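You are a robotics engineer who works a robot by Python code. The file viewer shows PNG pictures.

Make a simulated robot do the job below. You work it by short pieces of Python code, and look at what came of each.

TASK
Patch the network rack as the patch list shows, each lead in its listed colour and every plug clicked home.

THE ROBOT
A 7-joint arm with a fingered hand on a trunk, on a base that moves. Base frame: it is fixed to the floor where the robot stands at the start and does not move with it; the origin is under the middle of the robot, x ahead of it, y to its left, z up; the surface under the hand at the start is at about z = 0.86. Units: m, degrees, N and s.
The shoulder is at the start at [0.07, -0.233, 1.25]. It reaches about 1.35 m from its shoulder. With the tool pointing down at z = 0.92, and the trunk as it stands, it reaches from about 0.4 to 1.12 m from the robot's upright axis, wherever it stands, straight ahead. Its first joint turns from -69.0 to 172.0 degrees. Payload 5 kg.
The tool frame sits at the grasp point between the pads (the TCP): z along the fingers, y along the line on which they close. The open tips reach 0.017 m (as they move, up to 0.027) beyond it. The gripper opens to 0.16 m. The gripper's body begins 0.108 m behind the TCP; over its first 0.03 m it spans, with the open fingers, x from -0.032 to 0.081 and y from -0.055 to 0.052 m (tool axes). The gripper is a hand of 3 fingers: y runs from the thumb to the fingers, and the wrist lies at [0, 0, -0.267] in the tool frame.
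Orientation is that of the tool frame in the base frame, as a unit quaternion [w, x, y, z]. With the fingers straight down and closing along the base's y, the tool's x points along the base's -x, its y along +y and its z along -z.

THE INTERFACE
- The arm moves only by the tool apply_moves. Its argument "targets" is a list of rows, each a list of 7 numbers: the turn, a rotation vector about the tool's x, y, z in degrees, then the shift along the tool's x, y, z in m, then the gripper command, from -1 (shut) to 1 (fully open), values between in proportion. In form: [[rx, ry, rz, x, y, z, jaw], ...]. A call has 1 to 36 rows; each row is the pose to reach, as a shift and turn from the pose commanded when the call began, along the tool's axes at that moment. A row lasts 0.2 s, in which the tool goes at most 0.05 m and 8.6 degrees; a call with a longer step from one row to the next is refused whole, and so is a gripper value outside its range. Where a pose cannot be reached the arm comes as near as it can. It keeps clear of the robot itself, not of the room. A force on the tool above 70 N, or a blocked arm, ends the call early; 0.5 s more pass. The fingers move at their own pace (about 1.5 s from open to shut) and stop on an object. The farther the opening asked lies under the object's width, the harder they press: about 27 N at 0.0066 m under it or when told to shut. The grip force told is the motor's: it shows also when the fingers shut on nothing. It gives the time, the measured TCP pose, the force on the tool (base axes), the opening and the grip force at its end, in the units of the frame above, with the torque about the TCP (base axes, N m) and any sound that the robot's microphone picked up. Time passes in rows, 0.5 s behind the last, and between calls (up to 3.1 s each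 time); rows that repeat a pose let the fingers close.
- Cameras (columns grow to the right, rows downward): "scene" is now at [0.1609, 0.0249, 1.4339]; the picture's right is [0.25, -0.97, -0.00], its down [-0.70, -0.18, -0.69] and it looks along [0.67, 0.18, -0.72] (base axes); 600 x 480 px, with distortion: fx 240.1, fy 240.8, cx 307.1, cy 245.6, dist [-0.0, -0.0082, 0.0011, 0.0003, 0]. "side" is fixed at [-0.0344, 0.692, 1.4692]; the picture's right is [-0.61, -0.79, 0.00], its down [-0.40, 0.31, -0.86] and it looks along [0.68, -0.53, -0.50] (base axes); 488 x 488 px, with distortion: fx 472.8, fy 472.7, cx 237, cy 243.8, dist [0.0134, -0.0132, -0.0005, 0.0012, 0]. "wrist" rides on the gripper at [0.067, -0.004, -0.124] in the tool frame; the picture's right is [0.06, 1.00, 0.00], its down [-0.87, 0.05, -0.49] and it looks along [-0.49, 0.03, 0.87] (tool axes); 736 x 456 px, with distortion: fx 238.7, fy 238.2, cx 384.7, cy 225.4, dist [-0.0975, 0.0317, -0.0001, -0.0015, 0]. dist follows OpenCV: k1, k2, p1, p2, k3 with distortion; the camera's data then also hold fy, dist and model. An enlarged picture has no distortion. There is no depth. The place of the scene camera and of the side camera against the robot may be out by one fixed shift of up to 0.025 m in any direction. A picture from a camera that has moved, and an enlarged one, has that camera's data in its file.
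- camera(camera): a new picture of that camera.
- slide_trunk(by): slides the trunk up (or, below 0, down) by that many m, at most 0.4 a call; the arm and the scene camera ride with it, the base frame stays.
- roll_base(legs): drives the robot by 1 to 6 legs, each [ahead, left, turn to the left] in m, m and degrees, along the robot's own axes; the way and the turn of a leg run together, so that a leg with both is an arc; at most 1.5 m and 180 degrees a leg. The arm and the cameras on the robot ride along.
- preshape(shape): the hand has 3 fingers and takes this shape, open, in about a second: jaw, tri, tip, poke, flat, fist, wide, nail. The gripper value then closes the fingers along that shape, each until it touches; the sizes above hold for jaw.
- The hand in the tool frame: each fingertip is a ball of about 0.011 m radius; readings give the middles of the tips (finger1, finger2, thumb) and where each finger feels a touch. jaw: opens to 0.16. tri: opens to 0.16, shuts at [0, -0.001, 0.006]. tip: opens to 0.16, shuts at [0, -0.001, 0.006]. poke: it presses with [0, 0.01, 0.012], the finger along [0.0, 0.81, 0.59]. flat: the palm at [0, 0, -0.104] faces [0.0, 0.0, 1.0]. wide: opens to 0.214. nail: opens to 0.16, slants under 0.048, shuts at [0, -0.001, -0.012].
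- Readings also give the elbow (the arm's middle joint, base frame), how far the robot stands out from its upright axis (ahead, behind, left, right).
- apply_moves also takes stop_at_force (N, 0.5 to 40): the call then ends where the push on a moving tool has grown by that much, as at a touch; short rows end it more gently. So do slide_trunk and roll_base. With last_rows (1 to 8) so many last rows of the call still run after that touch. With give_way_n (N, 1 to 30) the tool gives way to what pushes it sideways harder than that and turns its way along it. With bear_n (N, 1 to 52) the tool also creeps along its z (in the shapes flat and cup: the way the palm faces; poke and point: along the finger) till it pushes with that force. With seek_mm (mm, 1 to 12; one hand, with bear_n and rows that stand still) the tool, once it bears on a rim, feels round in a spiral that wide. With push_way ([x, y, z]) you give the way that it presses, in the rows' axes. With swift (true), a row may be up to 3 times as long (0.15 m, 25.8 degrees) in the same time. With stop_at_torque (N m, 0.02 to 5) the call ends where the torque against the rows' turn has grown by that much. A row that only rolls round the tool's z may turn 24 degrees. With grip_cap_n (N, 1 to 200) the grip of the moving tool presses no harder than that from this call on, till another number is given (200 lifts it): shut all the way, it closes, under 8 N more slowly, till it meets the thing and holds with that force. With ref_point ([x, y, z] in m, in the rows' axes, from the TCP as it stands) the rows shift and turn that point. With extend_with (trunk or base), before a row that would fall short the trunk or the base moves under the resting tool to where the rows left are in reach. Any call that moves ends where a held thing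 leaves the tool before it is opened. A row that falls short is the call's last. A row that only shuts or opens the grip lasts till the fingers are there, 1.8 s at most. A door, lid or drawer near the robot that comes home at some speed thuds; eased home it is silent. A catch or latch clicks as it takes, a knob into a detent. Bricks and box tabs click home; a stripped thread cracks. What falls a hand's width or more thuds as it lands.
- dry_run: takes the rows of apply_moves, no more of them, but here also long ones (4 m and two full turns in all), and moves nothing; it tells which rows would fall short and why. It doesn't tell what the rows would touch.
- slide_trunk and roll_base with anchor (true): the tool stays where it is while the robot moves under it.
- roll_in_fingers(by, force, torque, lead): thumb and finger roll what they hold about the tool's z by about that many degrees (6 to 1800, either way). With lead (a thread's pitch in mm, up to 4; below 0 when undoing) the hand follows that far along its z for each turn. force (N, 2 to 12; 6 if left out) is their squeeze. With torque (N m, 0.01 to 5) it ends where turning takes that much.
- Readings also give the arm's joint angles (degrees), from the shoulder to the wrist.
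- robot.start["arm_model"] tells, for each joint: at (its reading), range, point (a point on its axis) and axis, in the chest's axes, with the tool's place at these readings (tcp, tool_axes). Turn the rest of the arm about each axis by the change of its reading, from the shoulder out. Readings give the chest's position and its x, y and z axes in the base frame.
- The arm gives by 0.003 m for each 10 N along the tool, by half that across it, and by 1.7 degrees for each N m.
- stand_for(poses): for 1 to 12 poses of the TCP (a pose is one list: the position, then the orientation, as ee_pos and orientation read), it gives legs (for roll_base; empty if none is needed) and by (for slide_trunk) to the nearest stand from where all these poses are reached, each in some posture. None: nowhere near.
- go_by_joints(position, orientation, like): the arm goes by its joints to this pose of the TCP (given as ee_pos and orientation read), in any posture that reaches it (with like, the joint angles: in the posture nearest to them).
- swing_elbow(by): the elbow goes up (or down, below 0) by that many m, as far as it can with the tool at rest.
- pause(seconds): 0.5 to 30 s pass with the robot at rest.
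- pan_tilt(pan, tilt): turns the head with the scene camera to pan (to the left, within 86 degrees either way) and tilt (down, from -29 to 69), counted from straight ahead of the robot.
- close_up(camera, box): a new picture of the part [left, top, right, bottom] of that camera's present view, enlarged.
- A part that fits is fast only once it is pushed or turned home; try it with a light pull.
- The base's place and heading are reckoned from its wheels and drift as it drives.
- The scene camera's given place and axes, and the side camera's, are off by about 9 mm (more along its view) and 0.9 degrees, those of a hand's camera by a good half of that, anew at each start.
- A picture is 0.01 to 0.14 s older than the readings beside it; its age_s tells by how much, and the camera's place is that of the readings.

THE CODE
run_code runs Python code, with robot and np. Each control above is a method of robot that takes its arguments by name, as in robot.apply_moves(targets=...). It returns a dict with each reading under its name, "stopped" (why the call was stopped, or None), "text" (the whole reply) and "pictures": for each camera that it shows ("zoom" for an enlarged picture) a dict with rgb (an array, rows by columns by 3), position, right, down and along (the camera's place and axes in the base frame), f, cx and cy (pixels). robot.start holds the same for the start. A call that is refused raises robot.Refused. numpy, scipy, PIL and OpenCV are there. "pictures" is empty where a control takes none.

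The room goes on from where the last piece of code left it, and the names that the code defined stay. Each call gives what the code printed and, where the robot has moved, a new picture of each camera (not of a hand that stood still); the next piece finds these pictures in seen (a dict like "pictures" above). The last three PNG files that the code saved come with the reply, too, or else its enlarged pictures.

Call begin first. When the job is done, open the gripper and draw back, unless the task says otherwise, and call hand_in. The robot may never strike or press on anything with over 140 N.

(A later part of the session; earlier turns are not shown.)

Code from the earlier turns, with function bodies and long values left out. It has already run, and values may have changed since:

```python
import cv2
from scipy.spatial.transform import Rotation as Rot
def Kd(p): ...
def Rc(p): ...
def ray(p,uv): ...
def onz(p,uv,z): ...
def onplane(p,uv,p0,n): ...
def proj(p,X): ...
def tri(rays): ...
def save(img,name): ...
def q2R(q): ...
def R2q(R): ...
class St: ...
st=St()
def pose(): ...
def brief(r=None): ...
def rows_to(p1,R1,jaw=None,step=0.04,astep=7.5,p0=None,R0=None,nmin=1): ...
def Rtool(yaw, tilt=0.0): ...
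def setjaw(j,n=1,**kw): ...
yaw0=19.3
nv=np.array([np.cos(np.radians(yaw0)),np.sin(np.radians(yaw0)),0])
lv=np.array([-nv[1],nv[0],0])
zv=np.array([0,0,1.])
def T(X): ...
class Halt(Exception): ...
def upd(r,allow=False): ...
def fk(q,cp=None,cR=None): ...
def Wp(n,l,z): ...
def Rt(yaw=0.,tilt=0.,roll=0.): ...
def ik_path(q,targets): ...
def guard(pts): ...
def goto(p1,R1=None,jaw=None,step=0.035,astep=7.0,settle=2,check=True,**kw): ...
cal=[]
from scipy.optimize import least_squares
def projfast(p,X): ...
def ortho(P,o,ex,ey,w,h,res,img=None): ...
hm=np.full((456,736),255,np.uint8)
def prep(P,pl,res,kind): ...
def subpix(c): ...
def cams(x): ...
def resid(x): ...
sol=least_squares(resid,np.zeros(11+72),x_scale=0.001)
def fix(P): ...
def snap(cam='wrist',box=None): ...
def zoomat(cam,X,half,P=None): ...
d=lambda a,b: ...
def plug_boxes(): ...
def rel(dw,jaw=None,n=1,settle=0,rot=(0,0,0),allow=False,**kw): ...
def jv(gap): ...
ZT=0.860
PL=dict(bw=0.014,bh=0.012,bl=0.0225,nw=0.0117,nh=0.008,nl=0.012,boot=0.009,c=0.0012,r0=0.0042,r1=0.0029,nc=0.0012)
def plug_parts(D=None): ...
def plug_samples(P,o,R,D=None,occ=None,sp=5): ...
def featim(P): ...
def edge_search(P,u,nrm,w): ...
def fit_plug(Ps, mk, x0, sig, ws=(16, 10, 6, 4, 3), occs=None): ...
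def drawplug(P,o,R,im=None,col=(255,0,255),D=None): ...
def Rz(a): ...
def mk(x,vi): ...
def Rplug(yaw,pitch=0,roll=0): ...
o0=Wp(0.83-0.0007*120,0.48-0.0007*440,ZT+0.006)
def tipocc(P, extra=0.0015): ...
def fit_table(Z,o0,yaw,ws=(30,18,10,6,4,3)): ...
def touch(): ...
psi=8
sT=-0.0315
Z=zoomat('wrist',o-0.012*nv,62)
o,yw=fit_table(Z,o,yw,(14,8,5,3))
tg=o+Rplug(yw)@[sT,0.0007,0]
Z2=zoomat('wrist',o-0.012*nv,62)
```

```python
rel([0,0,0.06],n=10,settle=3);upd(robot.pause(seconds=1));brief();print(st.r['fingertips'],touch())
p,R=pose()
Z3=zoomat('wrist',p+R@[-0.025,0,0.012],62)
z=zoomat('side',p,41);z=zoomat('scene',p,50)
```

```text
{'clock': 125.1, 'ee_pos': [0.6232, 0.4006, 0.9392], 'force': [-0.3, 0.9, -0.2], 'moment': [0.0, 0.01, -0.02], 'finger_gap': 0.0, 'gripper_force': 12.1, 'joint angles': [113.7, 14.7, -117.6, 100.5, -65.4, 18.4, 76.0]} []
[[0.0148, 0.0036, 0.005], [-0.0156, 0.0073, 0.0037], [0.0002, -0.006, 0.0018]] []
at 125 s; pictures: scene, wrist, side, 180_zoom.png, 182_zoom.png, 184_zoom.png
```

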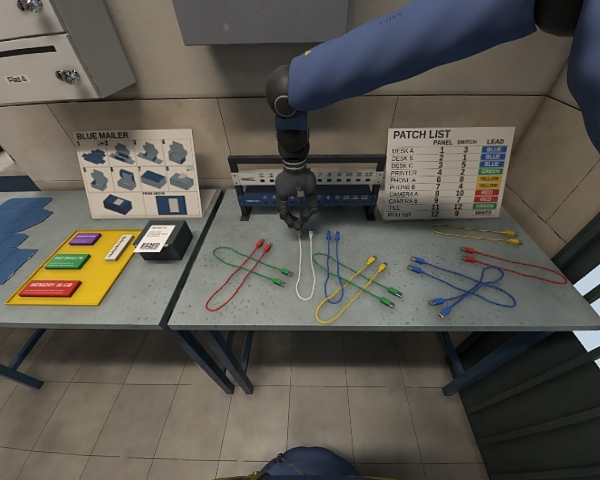

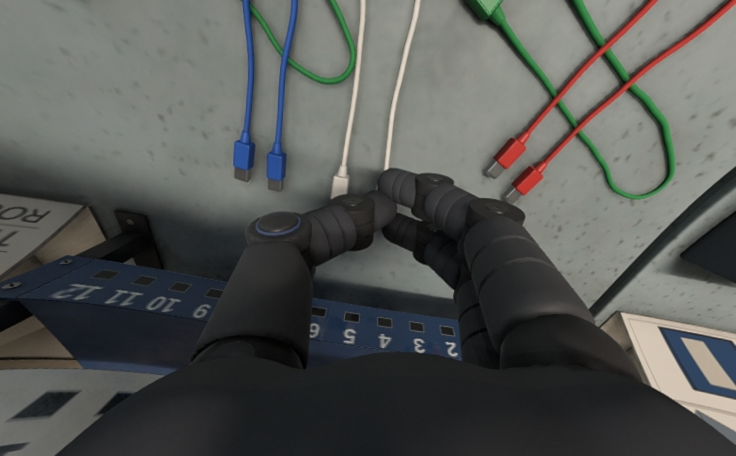

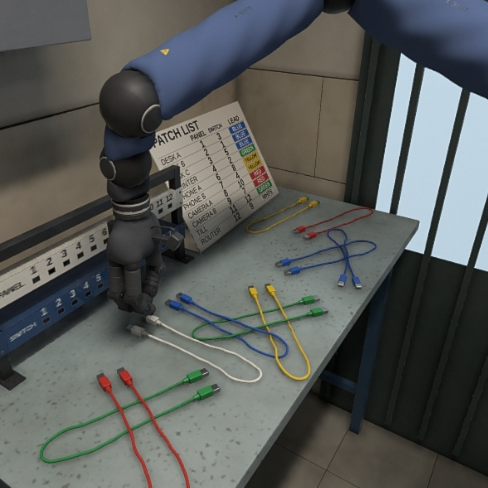

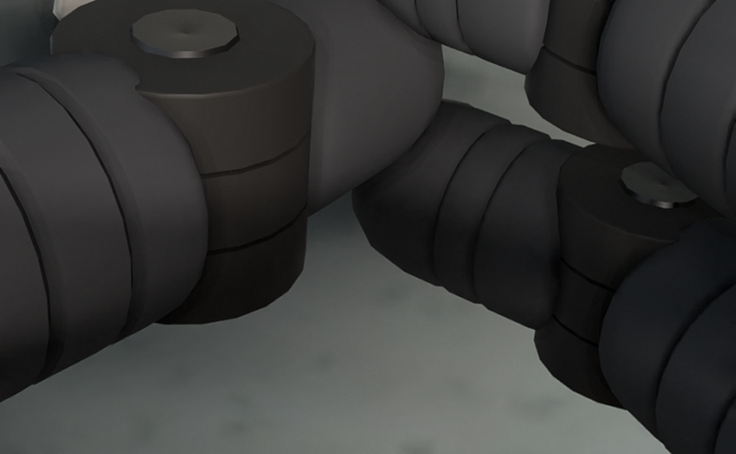

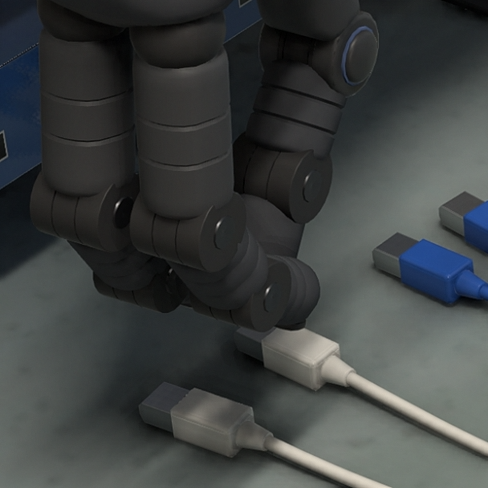

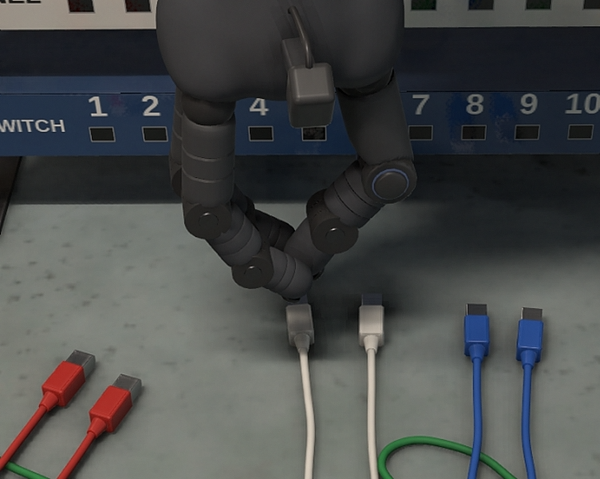

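```python
rel([0,0,0.01],settle=1)
upd(robot.preshape(shape='nail'));st.jaw=1;setjaw(jv(0.028),n=1)
upd(robot.pause(seconds=1))
Z=zoomat('wrist',o,62);o,yw=fit_table(Z,o+0.002*nv,8)
def down_to(o,yw,psi,sT,roll=0.,gap=0.028,zpre=0.868):
    tg=o+Rplug(yw)@[sT,0.0007,0];tg[2]=zpre
    Rg=Rt(yw+psi,0,roll)
    goto(tg+[0,0,0.025],Rg,jaw=jv(gap),settle=3);goto(tg,Rg,settle=4);upd(robot.pause(seconds=0.6))
    Z=zoomat('wrist',o-0.012*Rplug(yw)[:,0],62);o,yw=fit_table(Z,o,yw,(14,8,5,3))
    tg=o+Rplug(yw)@[sT,0.0007,0];tg[2]=Z['tp'][2];print('corr',T(tg-Z['tp'])*1000)
    rel(tg-Z['tp'],settle=2)
    rel([0,0,-0.012],n=16,stop_at_force=2);print(T(st.r['ee_pos']),st.r['fingertips'],touch())
    return o,yw,Z
o,yw,Z=down_to(o,yw,15,-0.027)
r=setjaw(-1,n=1,grip_cap_n=5,bear_n=3);brief();print(st.r['fingertips'],touch())
upd(robot.pause(seconds=1));brief();print(st.r['fingertips'],touch())
Z2=zoomat('wrist',o-0.012*nv,62)
save(np.vstack([drawplug(Z,o,Rplug(yw)),drawplug(Z2,o,Rplug(yw))]),'fit.png')
```

```text
plug on table [0.7536 0.1748 0.8661] yaw 6.4 rms 0.66
plug on table [0.7547 0.1752 0.8661] yaw 6.4 rms 0.79
corr [-0.0391 -0.118   0.    ]
STOPPED: stopped in row 3: the force on the tool changed by as much as was asked; the commanded pose now lies on the row's line, as far along as the tool got
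[0.7257 0.1729 0.8681] [[0.0145, 0.0243, -0.0115], [-0.0147, 0.0254, -0.0111], [0.0002, -0.0261, -0.0131]] ['touch: [-, -, [0.0014, -0.0361, -0.0043]]']
{'clock': 138.0, 'ee_pos': [0.6283, 0.4023, 0.8659], 'force': [-0.5, -0.7, 2.5], 'moment': [0.01, -0.03, -0.01], 'finger_gap': 0.0029, 'gripper_force': 4.9, 'joint angles': [109.4, 13.1, -121.3, 98.6, -61.3, 14.5, 62.8]} ['touch: [-, [-0.0086, 0.0054, -0.0025], [-0.0062, -0.0087, -0.0026]]']
[[0.0151, 0.0085, -0.013], [-0.0152, 0.0131, -0.0115], [-0.0002, -0.0157, -0.0131]] ['touch: [-, [-0.0086, 0.0054, -0.0025], [-0.0062, -0.0087, -0.0026]]']
{'clock': 139.0, 'ee_pos': [0.6283, 0.4023, 0.8659], 'force': [-0.8, -0.5, 3.0], 'moment': [0.02, -0.01, 0.0], 'finger_gap': 0.0029, 'gripper_force': 5.0, 'joint angles': [109.4, 13.1, -121.3, 98.6, -61.3, 14.5, 62.8]} ['touch: [-, [-0.0087, 0.0068, -0.0016], [-0.0073, -0.0084, -0.0015]]']
[[0.0151, 0.0085, -0.013], [-0.0152, 0.0131, -0.0115], [-0.0002, -0.0157, -0.0131]] ['touch: [-, [-0.0087, 0.0068, -0.0016], [-0.0073, -0.0084, -0.0015]]']
at 139 s; pictures: scene, wrist, side, fit.png
```

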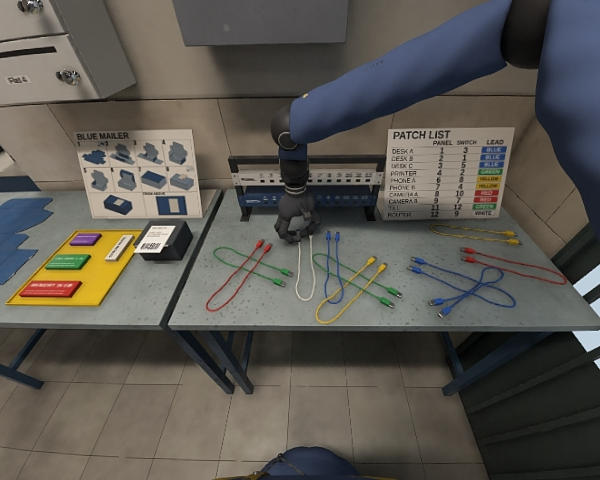

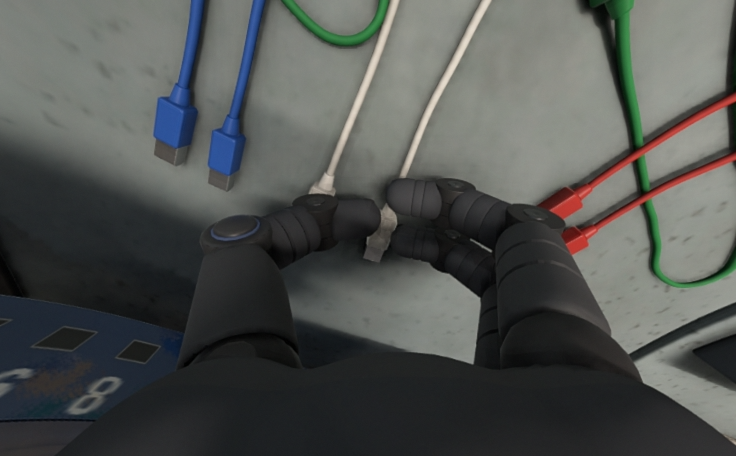

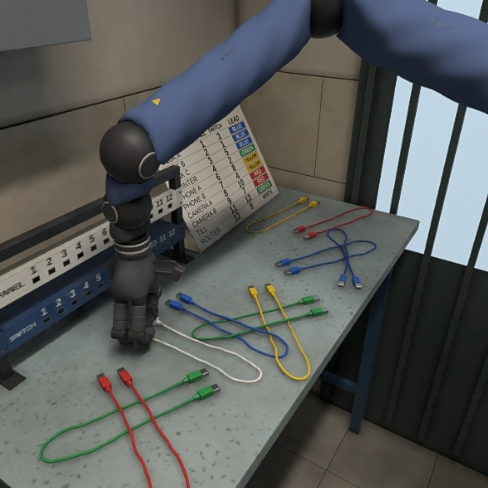

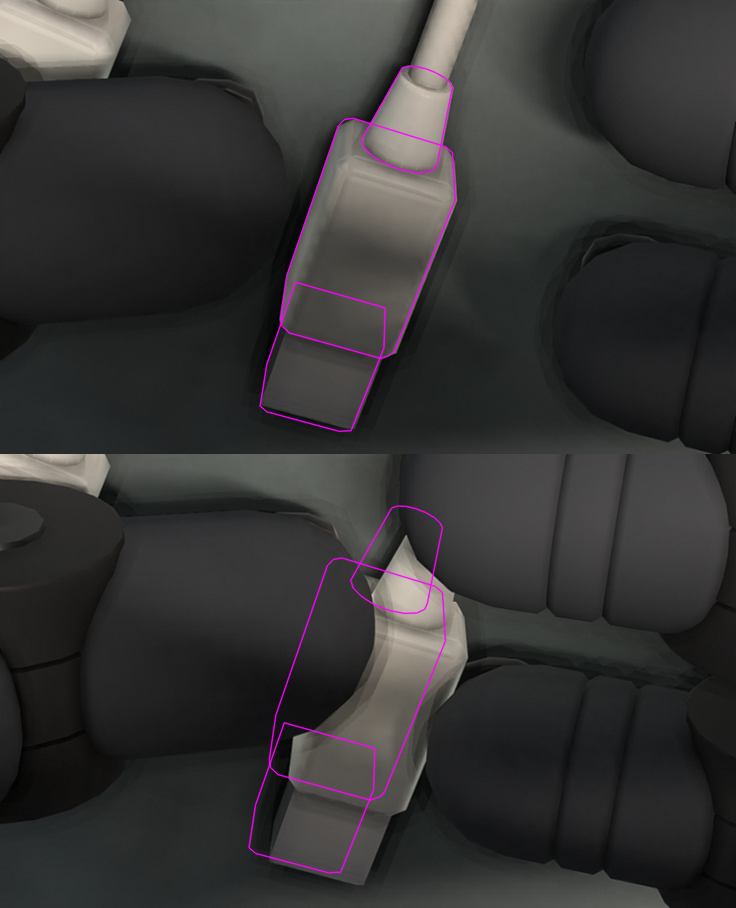

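```python
rel([0,0,0.05],n=8,settle=3);upd(robot.pause(seconds=1));brief();print(st.r['fingertips'],touch())
p,R=pose()
Z3=zoomat('wrist',p+R@[-0.015,0,0.0],62)
z=zoomat('side',p,41);z=zoomat('scene',p,50)
```

```text
{'clock': 142.3, 'ee_pos': [0.6278, 0.4028, 0.914], 'force': [0.1, -1.2, 0.2], 'moment': [0.03, 0.0, -0.01], 'finger_gap': 0.0031, 'gripper_force': 5.2, 'joint angles': [112.3, 13.9, -119.1, 99.3, -63.9, 17.4, 62.6]} ['touch: [-, [-0.0097, 0.0061, -0.0018], [-0.0068, -0.0086, -0.0024]]']
[[0.0151, 0.0085, -0.013], [-0.0152, 0.0131, -0.0115], [-0.0002, -0.0157, -0.0131]] ['touch: [-, [-0.0097, 0.0061, -0.0018], [-0.0068, -0.0086, -0.0024]]']
at 142 s; pictures: scene, wrist, side, 207_zoom.png, 209_zoom.png, 211_zoom.png
```

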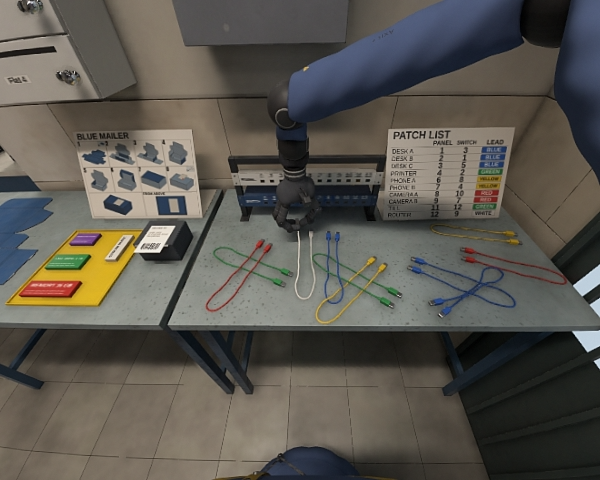

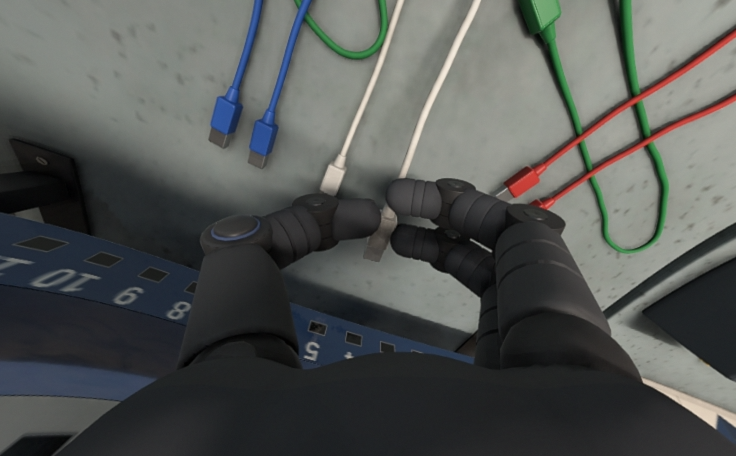

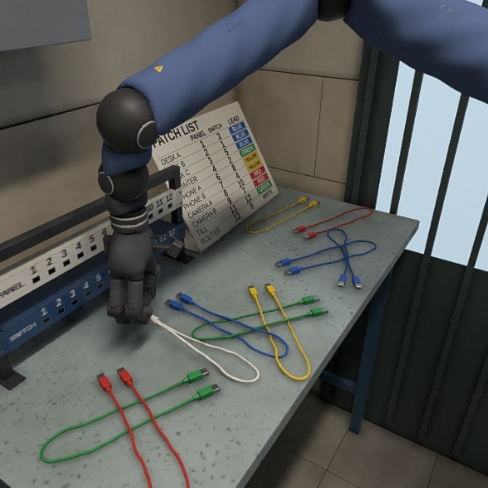

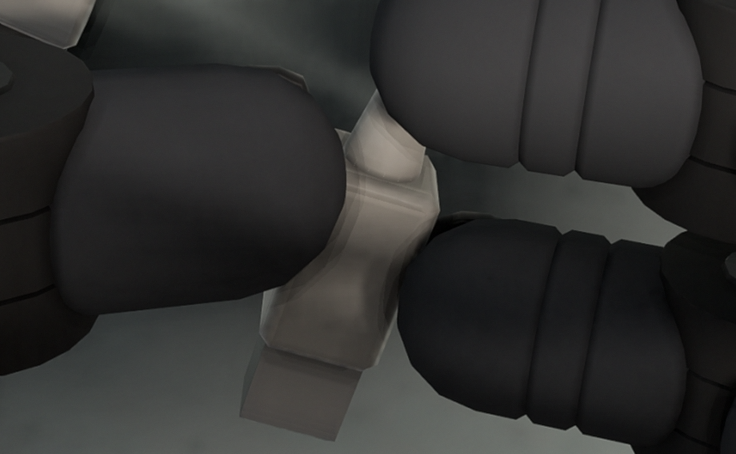

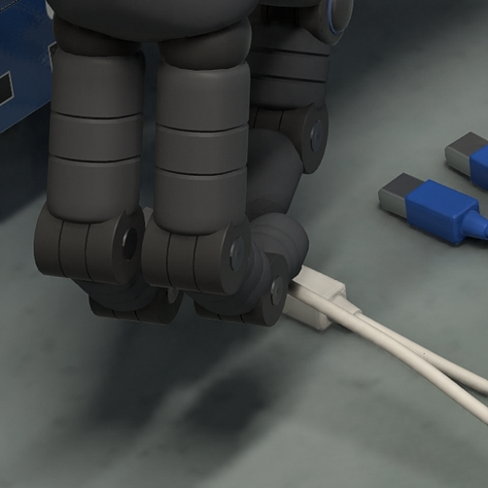

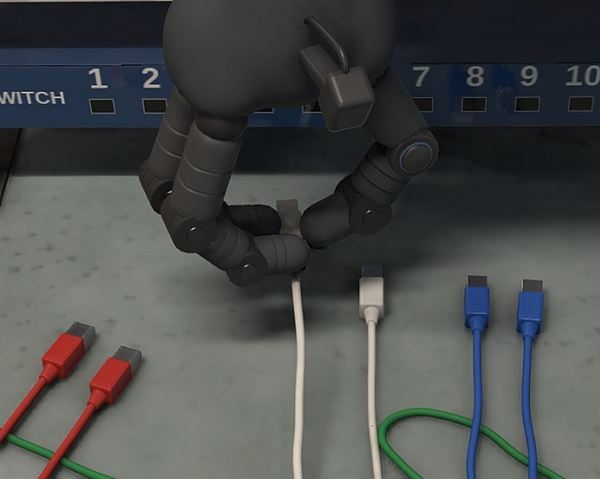

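```python
xs=sol.x;Cb,Rb=cams(xs)
ry=np.degrees(xs[10]);rn=Rz(ry)@nv;rl=Rz(ry)@lv;r0=Wp(0.833+xs[9],0.12,0.0)
def adj(P,k):
    Q=dict(P);Q['position']=Cb[k];Q['right'],Q['down'],Q['along']=Rb[k].T;return Q
res2=0.00025
org=r0+rl*0.20+zv*1.04
acc=np.zeros((560,1600,3));wt=np.zeros((560,1600))
for k in range(12):
    for P,wgt in((cal[k][1],4.),(cal[k][0],0.3)):
        Q=adj(P,k);im=ortho(Q,org,-rl,-zv,1600,560,res2).astype(float)
        m=ortho(adj(cal[k][0],k),org,-rl,-zv,1600,560,res2,img=hm)>250
        m&=ortho(Q,org,-rl,-zv,1600,560,res2,img=np.full((456,736),255,np.uint8)[:P['rgb'].shape[0]])>250
        acc+=im*m[...,None]*wgt;wt+=m*wgt
mos=acc/np.maximum(wt,1e-6)[...,None]
save(mos,'mos.png')
```

```text
at 142 s; pictures: mos.png
```

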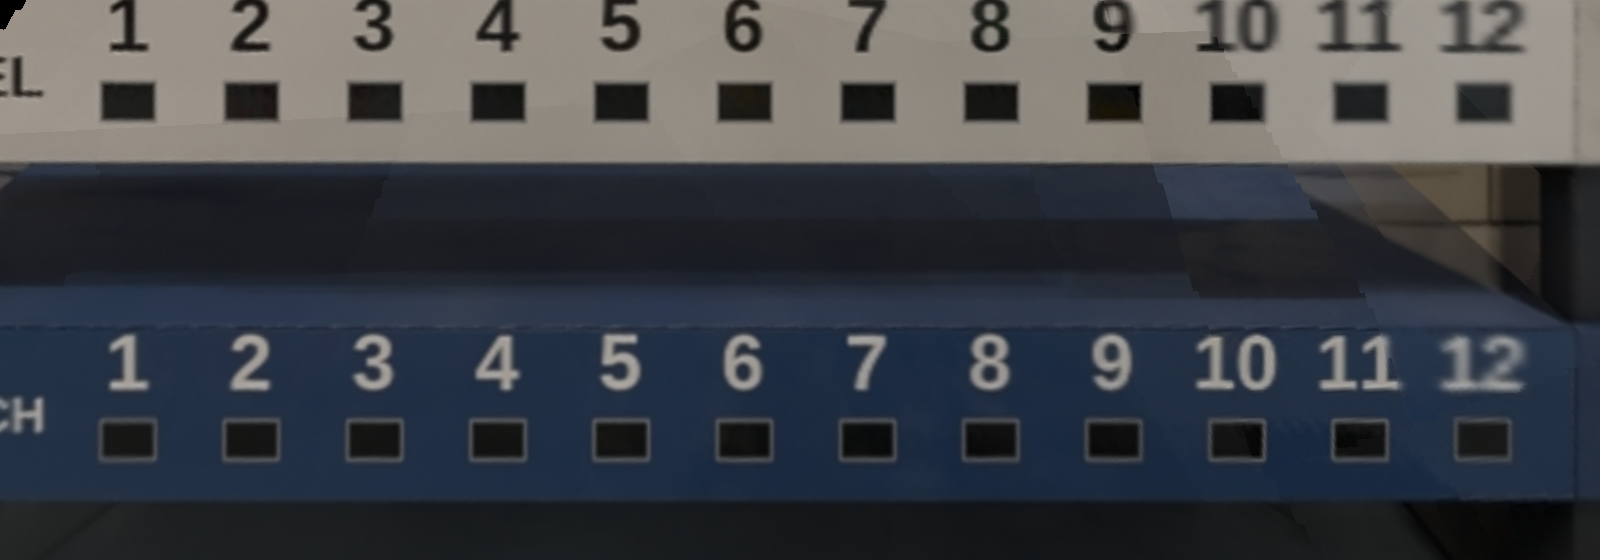

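```python
def sock(row,k): return org-rl*res2*(128+123.2*(k-1))-zv*res2*(440.3 if row=='S' else 102)
def hp(im):
    g=np.log(im.astype(np.float32).mean(2)+10);return cv2.GaussianBlur(g,(0,0),1.5)-cv2.GaussianBlur(g,(0,0),14)
mosg=hp(mos)
PATCH=[(int(128+123.2*k),v,hw,hh) for k in range(12) for v,hw,hh in((440,38,30),(364,40,33),(102,38,30))]+[(int(128+123.2*k),44,40,22) for k in range(12)]
def rack_loc(Ps,s=18,verbose=True):
    obs=[];P0=Ps[0]
    for P in Ps:
        g=hp(ortho(P,org,-rl,-zv,1600,560,res2));H,W_=P['rgb'].shape[:2]
        m=ortho(P,org,-rl,-zv,1600,560,res2,img=np.full((H,W_),255,np.uint8))>250
        for u,v,hw,hh in PATCH:
            if not m[v-hh:v+hh+1,u-hw:u+hw+1].all(): continue
            c=cv2.matchTemplate(g[v-hh-s:v+hh+s+1,u-hw-s:u+hw+s+1],mosg[v-hh:v+hh+1,u-hw:u+hw+1],cv2.TM_CCOEFF_NORMED)
            q=subpix(c)
            if q is None or q[2]<0.78: continue
            Xs=org-rl*res2*(u+q[1]-s)-zv*res2*(v+q[0]-s);Xt=org-rl*res2*u-zv*res2*v
            obs.append((Xs-P['position'],Xt,q[2]))
    if len(obs)<1:
        print('rack_loc: no match');return np.zeros(3),np.eye(3)
    V=np.array([o[0] for o in obs]);Xt=np.array([o[1] for o in obs])
    def res(y):
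        C=P0['position']+y[:3]*0.001;w=V@Rot.from_rotvec(y[3:]*0.002).as_matrix().T
        X=C+w*(((r0-C)@rn)/(w@rn))[:,None];e=np.c_[(X-Xt)@rl,(X-Xt)@zv].ravel()/0.00015
        return np.r_[np.sign(e)*np.sqrt(4*np.log1p(e*e/4)),y]
    so=least_squares(res,np.zeros(6));y=so.x
    if verbose: print('rack_loc n=%d dt(n,l,z)='%len(obs),T(y[:3]),'rot',np.degrees(y[3:]*0.002),'rms mm %.2f'%(np.sqrt(np.mean(so.fun[:-6]**2))*0.15))
    return y[:3]*0.001,Rot.from_rotvec(y[3:]*0.002).as_matrix()
def corr(P,dt,dR):
    Q=dict(P);Q['position']=P['position']+dt;Q['right'],Q['down'],Q['along']=(dR@Rc(P)).T
    Q['tR']=dR@P['tR'];Q['tp']=Q['position']+dR@(P['tp']-P['position']);return Q
def tipocc(P,extra=0.001):
    m=np.zeros(P['rgb'].shape[:2],np.uint8)
    dirv=(0.99,-0.12) if st.r['shape']=='nail' else (0.7,-0.7)
    for k,t in enumerate(P.get('tips',st.r['fingertips'])):
        t=np.array(t);sg=1 if k<2 else -1
        for f in np.linspace(0,0.04,12):
            X=P['tp']+P['tR']@(t+f*np.array([0,dirv[0]*sg,dirv[1]]));u=proj(P,X)[0];d=(X-P['position'])@P['along']
            cv2.circle(m,(int(u[0]),int(u[1])),int(P['f']*(0.011+extra+(0.002 if k==2 else 0))/d),255,-1)
    H,W_=m.shape
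    return lambda u: not(0<=u[0]<W_ and 0<=u[1]<H) or m[int(u[1]),int(u[0])]>0
def fit_hand(Z,oh,Rh,sig=(.002,.002,.0007,5,4,4),ws=(16,10,6,4,3)):
    # oh,Rh: plug in the tool frame; x: shift in tool axes, then yaw, pitch(nose up), roll
    def mk(x,vi):
        return Z['tp']+Z['tR']@(oh+x[:3]),Z['tR']@Rh@Rot.from_euler('ZYX',[x[3],-x[4],x[5]],degrees=True).as_matrix(),None
    x,rms,sd=fit_plug([Z],mk,np.zeros(6),sig,ws,[tipocc(Z)])
    o,R,_=mk(x,0);print('in hand d mm',x[:3]*1000,'ypr',x[3:],'rms %.2f'%rms,'sd',np.r_[sd[:3]*1000,sd[3:]].round(2))
    return Z['tR'].T@(o-Z['tp']),Z['tR'].T@R
def drawh(Z,oh,Rh,im=None,col=(255,0,255)): return drawplug(Z,Z['tp']+Z['tR']@oh,Z['tR']@Rh,im,col)
o2,yw2=fit_table(Z2,o+Rplug(yw)@[0.002,0.002,0],yw,(14,8,5,3))
oh,Rh=Z2['tR'].T@(o2-Z2['tp']),Z2['tR'].T@Rplug(yw2);print(oh,Rh)
oh1,Rh1=fit_hand(Z3,oh,Rh)
setjaw(-1,n=3,grip_cap_n=15);upd(robot.pause(seconds=1.5));brief();print(st.r['fingertips'],touch())
p,R=pose();Z4=zoomat('wrist',p+R@[-0.015,0,0.0],62)
oh2,Rh2=fit_hand(Z4,oh1,Rh1)
save(np.vstack([np.hstack([drawh(Z2,oh,Rh),drawh(Z3,oh1,Rh1)]),np.hstack([Z4['rgb'],drawh(Z4,oh2,Rh2)])]),'fit.png')
```

```text
plug on table [0.7556 0.1781 0.8661] yaw 6.7 rms 0.79
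[-0.028  -0.0052  0.0008] [[-0.9669 -0.2553 -0.0013]
 [-0.2553  0.9668 -0.0033]
 [ 0.0021 -0.0028 -1.    ]]
in hand d mm [ 0.5748  0.0654 -0.5003] ypr [ 0.6107 -3.6543  0.8334] rms 0.40 sd [0.32 0.05 0.44 0.2  0.42 0.85]
{'clock': 144.6, 'ee_pos': [0.6278, 0.4028, 0.914], 'force': [0.3, -0.9, 0.0], 'moment': [0.0, 0.02, 0.02], 'finger_gap': 0.0, 'gripper_force': 14.9, 'joint angles': [112.3, 13.9, -119.1, 99.3, -63.9, 17.4, 62.6]} ['touch: [-, [-0.0103, 0.0075, -0.0011], [-0.0073, -0.0071, -0.0003]]']
[[0.0154, 0.0032, -0.0156], [-0.0162, 0.0135, -0.0104], [0.0008, -0.015, -0.0131]] ['touch: [-, [-0.0103, 0.0075, -0.0011], [-0.0073, -0.0071, -0.0003]]']
in hand d mm [ 0.7319  1.3534 -0.388 ] ypr [ 0.2849 -0.6381 -2.5037] rms 0.47 sd [0.48 0.07 0.64 0.32 0.44 1.19]
at 145 s; pictures: scene, wrist, side, fit.png
```

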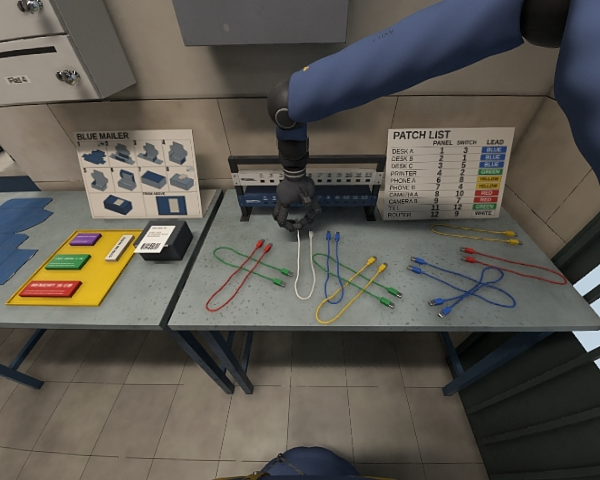

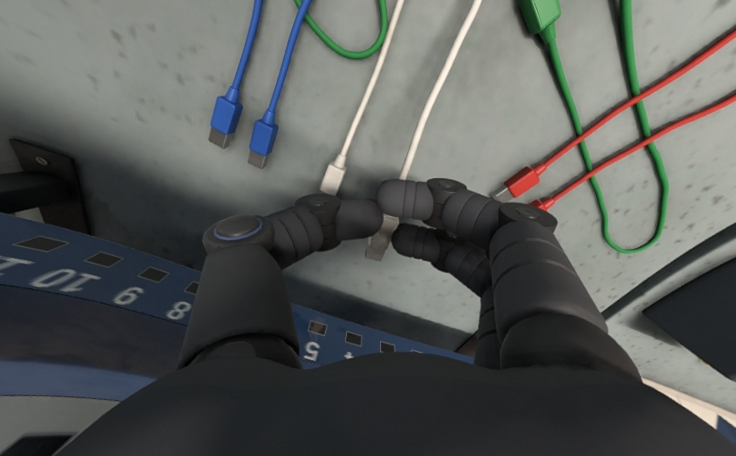

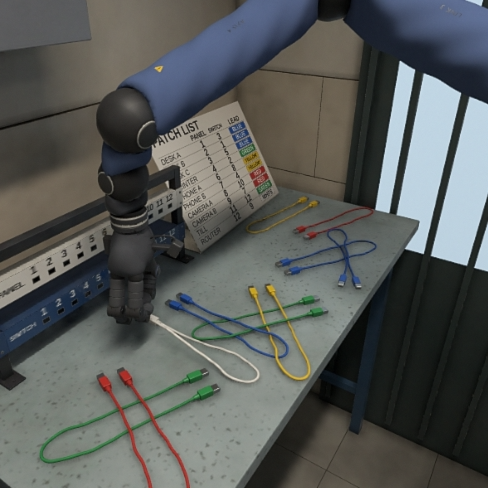

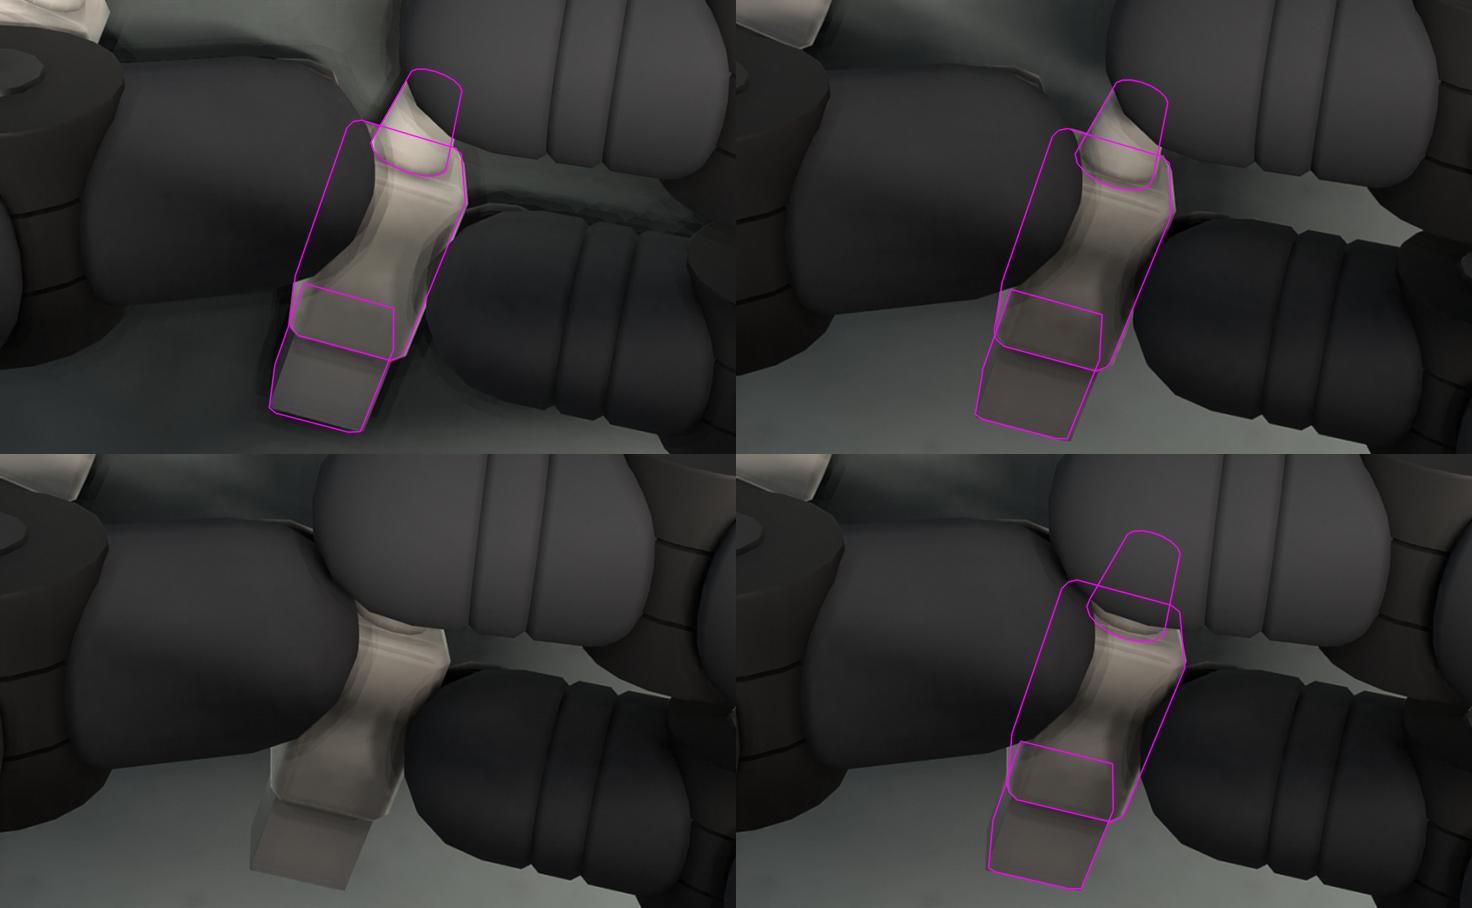

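```python
Rsock=np.array([rn,rl,zv]).T
def tool_for(tip,oh,Rh,Rw=None):
    Rw=Rsock if Rw is None else Rw
    R=Rw@Rh.T;o=tip-Rw[:,0]*PL['nl'];return o-R@oh,R
def drawsock(P,im,row,ks,col=(0,255,0)):
    for k in ks:
        c=sock(row,k);u=projfast(P,np.array([c+rl*a*0.007+zv*b*0.0052 for a,b in((1,1),(1,-1),(-1,-1),(-1,1))]))
        cv2.polylines(im,[(u*16).astype(np.int32)],True,col,1,cv2.LINE_AA,4)
    return im
def look(row,k,oh,Rh,sig=(.0007,.0007,.0004,2,2,1.5),ws=(8,5,3),fit=True):
    W=snap();tip=W['tp']+W['tR']@(oh+Rh[:,0]*PL['nl']*0.5)
    Z=zoomat('wrist',tip,62,W);Zw=zoomat('wrist',(sock(row,k)+zv*0.008),150,W)
    dt,dR=rack_loc([Zw])
    if fit: oh,Rh=fit_hand(Z,oh,Rh,sig,ws)
    Zc=corr(Z,dt,dR);Zwc=corr(Zw,dt,dR)
    tip=Zc['tp']+Zc['tR']@(oh+Rh[:,0]*PL['nl']);e=Rsock.T@(tip-sock(row,k))
    a=Rot.from_matrix(Rsock.T@Zc['tR']@Rh).as_euler('ZYX',degrees=True)*[1,-1,1]
    print('tip-socket (in,left,up) mm',(e*1000).round(2),'ypr',a.round(1))
    im=np.hstack([drawsock(Zc,drawh(Zc,oh,Rh),row,[k]),drawsock(Zwc,Zwc['rgb'].copy(),row,range(1,13))[:Zc['rgb'].shape[0]] if Zwc['rgb'].shape[0]>=Zc['rgb'].shape[0] else cv2.resize(drawsock(Zwc,Zwc['rgb'].copy(),row,range(1,13)),Zc['rgb'].shape[1::-1])])
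    return oh,Rh,e,a,im
oh,Rh=oh2,Rh2
p1,R1=tool_for(sock('S',9)-rn*0.05,oh,Rh);goto(p1,R1,step=0.02)
p1,R1=tool_for(sock('S',9)-rn*0.010,oh,Rh);goto(p1,R1,step=0.01,settle=4);upd(robot.pause(seconds=1));brief();print(touch())
oh,Rh,e,a,im=look('S',9,oh,Rh,ws=(14,8,5,3));save(im,'fit.png')
z=zoomat('side',sock('S',9),50)
```

```text
{'clock': 150.2, 'ee_pos': [0.7314, 0.2954, 0.9274], 'force': [0.3, -0.1, -0.7], 'moment': [-0.03, 0.0, -0.02], 'finger_gap': 0.0, 'gripper_force': 14.8, 'joint angles': [114.5, 25.3, -123.2, 99.6, -61.8, 13.9, 60.0]} ['touch: [-, [-0.0083, 0.0059, -0.0011], [-0.0068, -0.0068, -0.0008]]']
['touch: [-, [-0.0083, 0.0059, -0.0011], [-0.0068, -0.0068, -0.0008]]']
rack_loc n=6 dt(n,l,z)= [-2.1209 -0.043   0.8451] rot [ 0.0326  0.0121 -0.0134] rms mm 0.09
in hand d mm [ 0.3729 -0.3352  0.0263] ypr [0.3072 0.1336 2.0067] rms 0.51 sd [0.27 0.05 0.36 0.29 0.47 0.91]
tip-socket (in,left,up) mm [-9.76 -1.    0.88] ypr [0.1 0.4 2.2]
at 150 s; pictures: scene, wrist, side, fit.png
```

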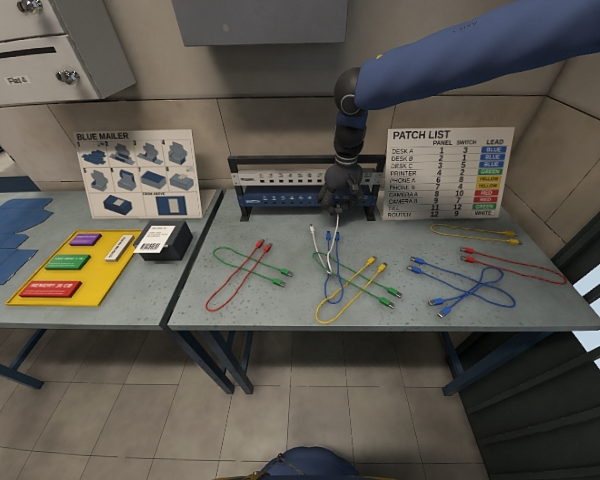

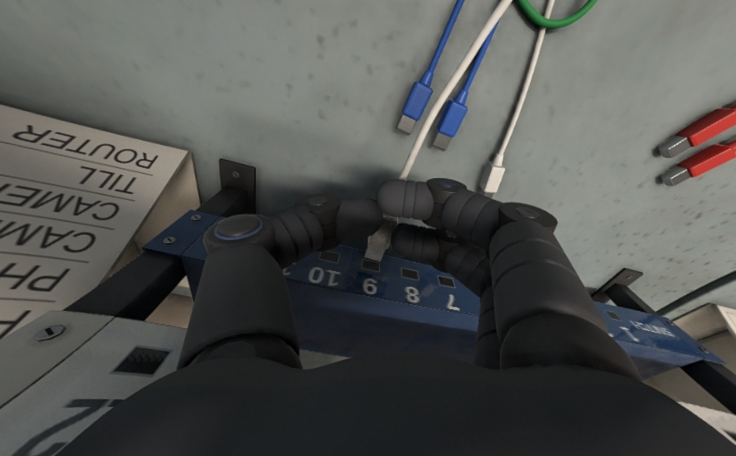

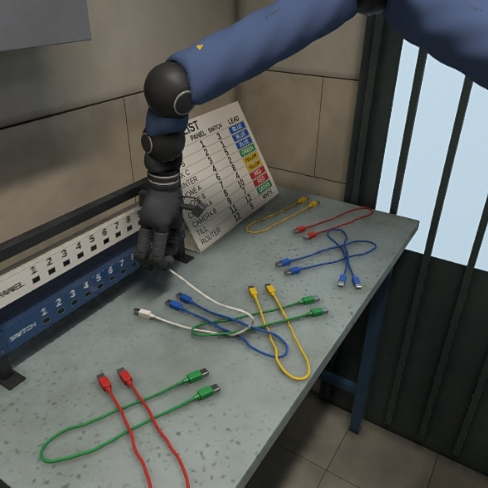

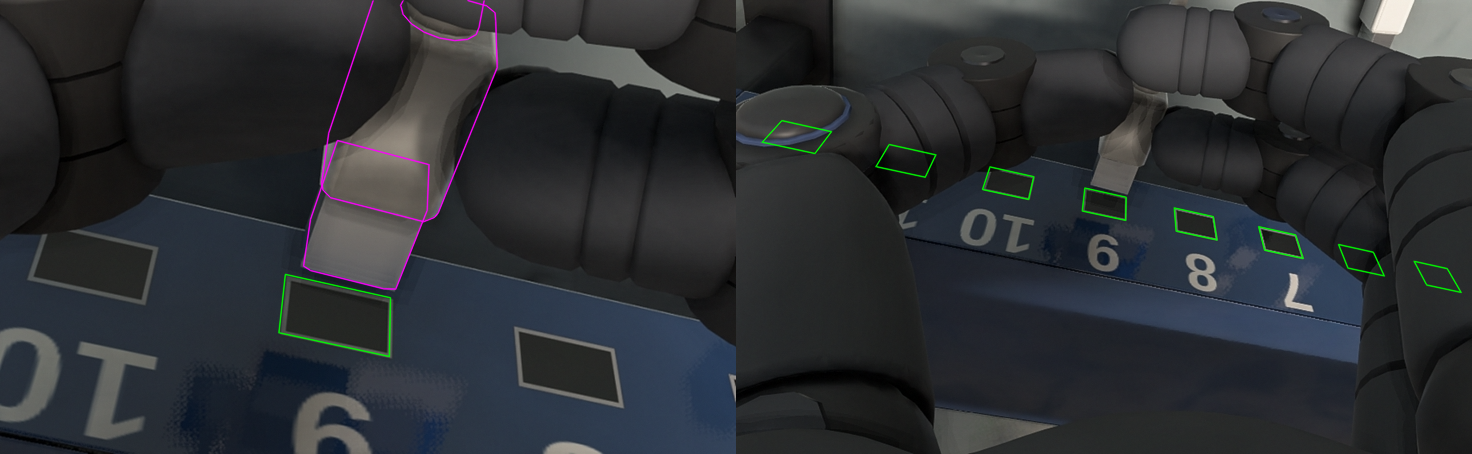

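```python
rel(Rsock@(np.array([-0.003,0,0])-e),n=3,settle=3);upd(robot.pause(seconds=1))
oh,Rh,e,a,im1=look('S',9,oh,Rh)
rel(Rsock@(np.array([e[0],0,0])-e),n=1,settle=2);p0=pose()[0]
r=rel(Rsock@[0.005-e[0],0,0],n=16,settle=2,stop_at_force=3);brief();print(touch(),Rsock.T@(pose()[0]-p0)*1000)
upd(robot.pause(seconds=1));print(Rsock.T@np.array(st.r['mean force'] if 'mean force' in st.r else st.r['force']))
_,_,e,a,im2=look('S',9,oh,Rh,fit=False)
save(np.vstack([im1,im2]),'fit.png')
```

```text
rack_loc n=5 dt(n,l,z)= [-1.1272  0.5577  0.4102] rot [ 0.0436 -0.0011 -0.003 ] rms mm 0.09
in hand d mm [-0.042   0.0236 -0.0768] ypr [0.2546 0.0433 1.3535] rms 0.57 sd [0.27 0.05 0.35 0.29 0.41 0.89]
tip-socket (in,left,up) mm [-3.63 -1.16 -0.17] ypr [0.3 0.4 3.5]
STOPPED: stopped in row 13: the force on the tool changed by as much as was asked; the commanded pose now lies on the row's line, as far along as the tool got
{'clock': 156.4, 'ee_pos': [0.7411, 0.3031, 0.9273], 'force': [-1.7, -0.9, 0.2], 'moment': [0.01, -0.04, -0.03], 'finger_gap': 0.0, 'gripper_force': 14.9, 'joint angles': [114.0, 24.6, -123.1, 97.6, -61.9, 14.3, 59.0]} ['touch: [-, [-0.0092, 0.0057, -0.0009], [-0.0062, -0.0067, -0.0011]]']
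['touch: [-, [-0.0092, 0.0057, -0.0009], [-0.0062, -0.0067, -0.0011]]'] [4.7228 2.4136 0.2   ]
[-1.0926 -0.3587 -0.25  ]
rack_loc n=5 dt(n,l,z)= [-2.0618  0.3974  0.0948] rot [-0.0123  0.0306  0.0264] rms mm 0.09
tip-socket (in,left,up) mm [1.92 0.68 0.42] ypr [0.3 0.4 3.5]
at 157 s; pictures: scene, wrist, side, fit.png
```

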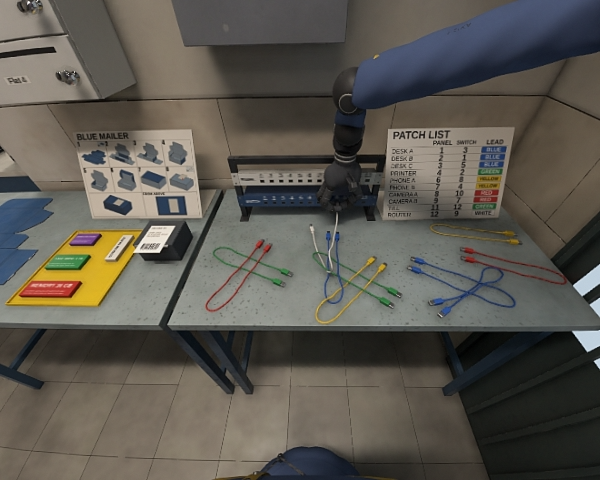

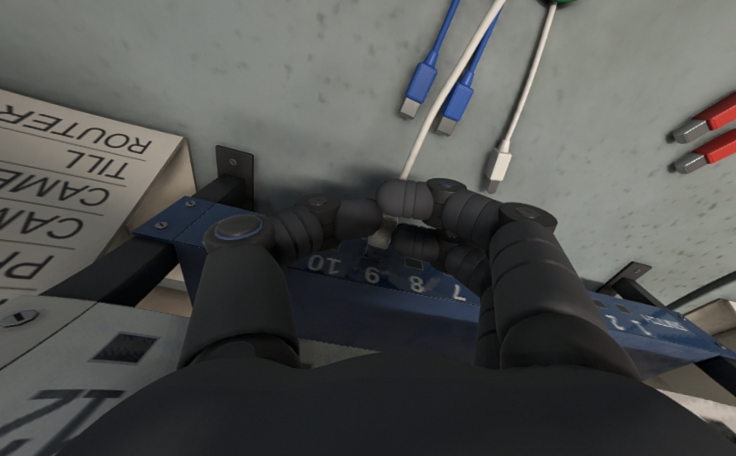

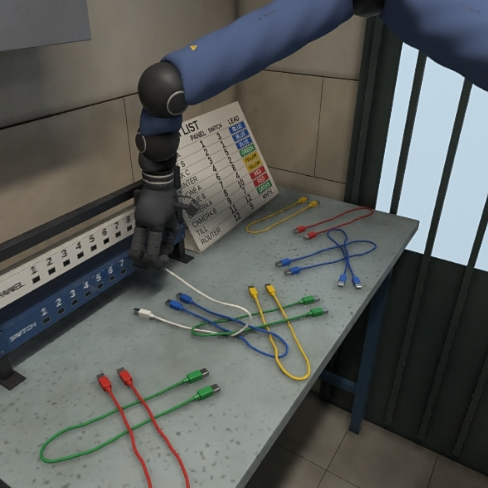

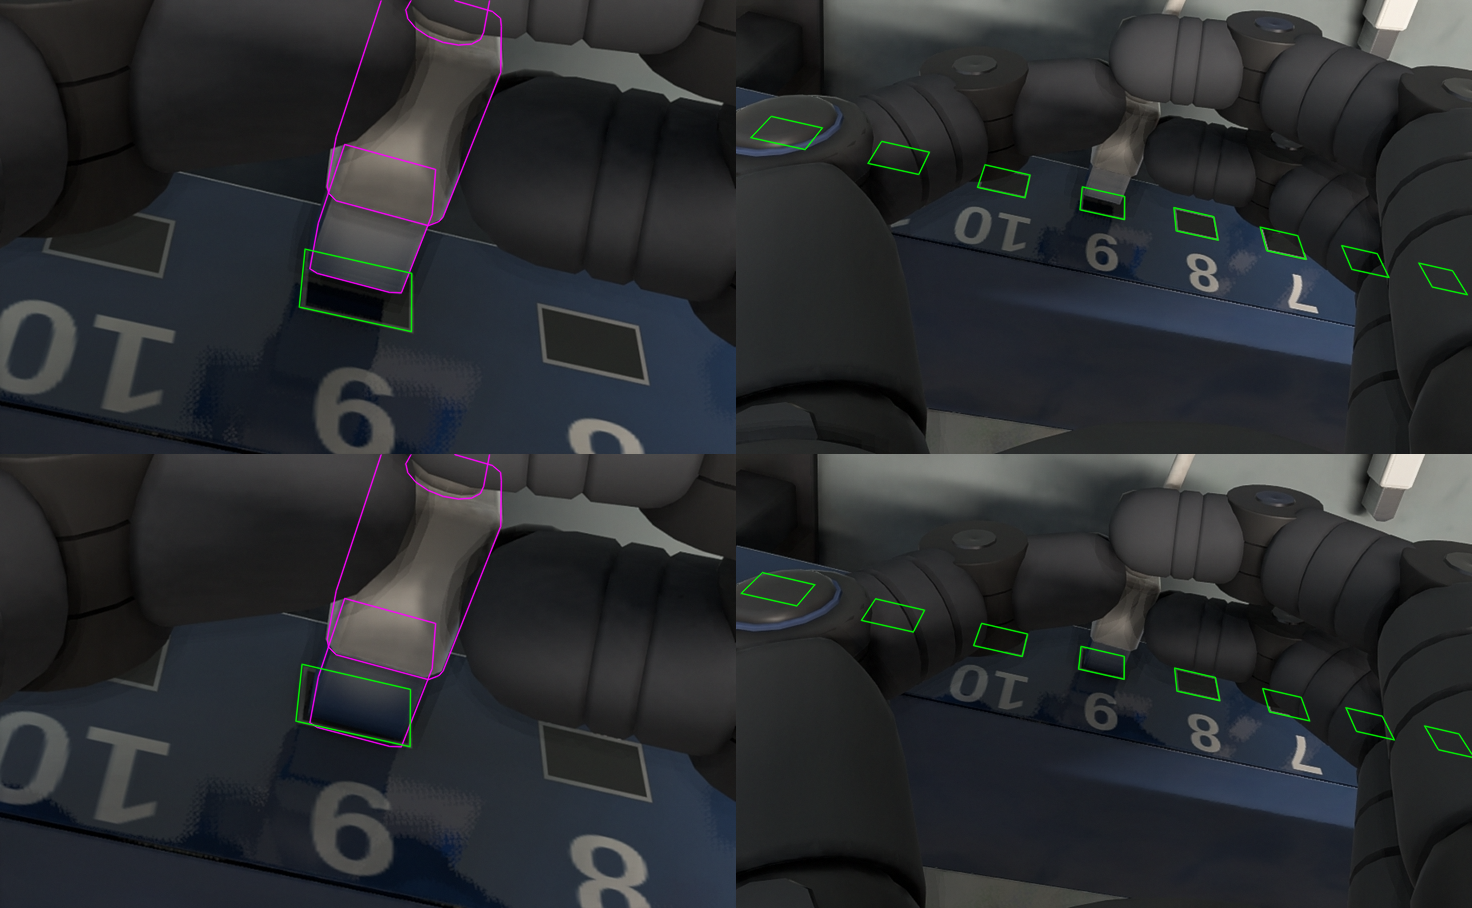

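```python
def F(): 
    r=st.r;return (Rsock.T@np.array(r.get('mean force',r['force']))).round(1)
p0=pose()[0]
for i in range(4):
    r=rel(Rsock@[0.001,-0.0003,-0.0001],n=2,settle=3);print(F(),(Rsock.T@np.array(r['moment'])).round(2),(Rsock.T@(pose()[0]-p0)*1000).round(1),touch())
    if F()[0]<-7: break
_,_,e,a,im2=look('S',9,oh,Rh,fit=False)
save(im2,'fit.png')
```

```text
[-1.  -0.5  0.3] [-0.   -0.01 -0.02] [-0.1  0.3 -0.5] ['touch: [-, [-0.0088, 0.0054, -0.0015], [-0.0071, -0.0068, -0.001]]']
[-3.9 -0.1  0.2] [-0.02 -0.    0.02] [ 0.4 -1.8 -0.6] ['touch: [-, [-0.0094, 0.0064, -0.0013], [-0.0064, -0.0068, -0.0013]]']
[-4.9  0.6 -0.3] [ 0.03 -0.   -0.02] [ 1.2 -1.2  0.6] ['touch: [-, [-0.0097, 0.0059, -0.0015], [-0.0053, -0.0071, -0.0011]]']
[-5.9  1.2  0.1] [-0.01  0.    0.04] [ 1.5 -1.6  0.1] ['touch: [-, [-0.0099, 0.0062, -0.0017], [-0.0061, -0.0067, -0.0014]]']
rack_loc n=4 dt(n,l,z)= [-2.0728 -1.1756  1.0468] rot [-0.0068  0.024  -0.0141] rms mm 0.08
tip-socket (in,left,up) mm [ 4.24 -0.24 -0.53] ypr [0.4 0.3 3.5]
at 162 s; pictures: scene, wrist, side, fit.png
```

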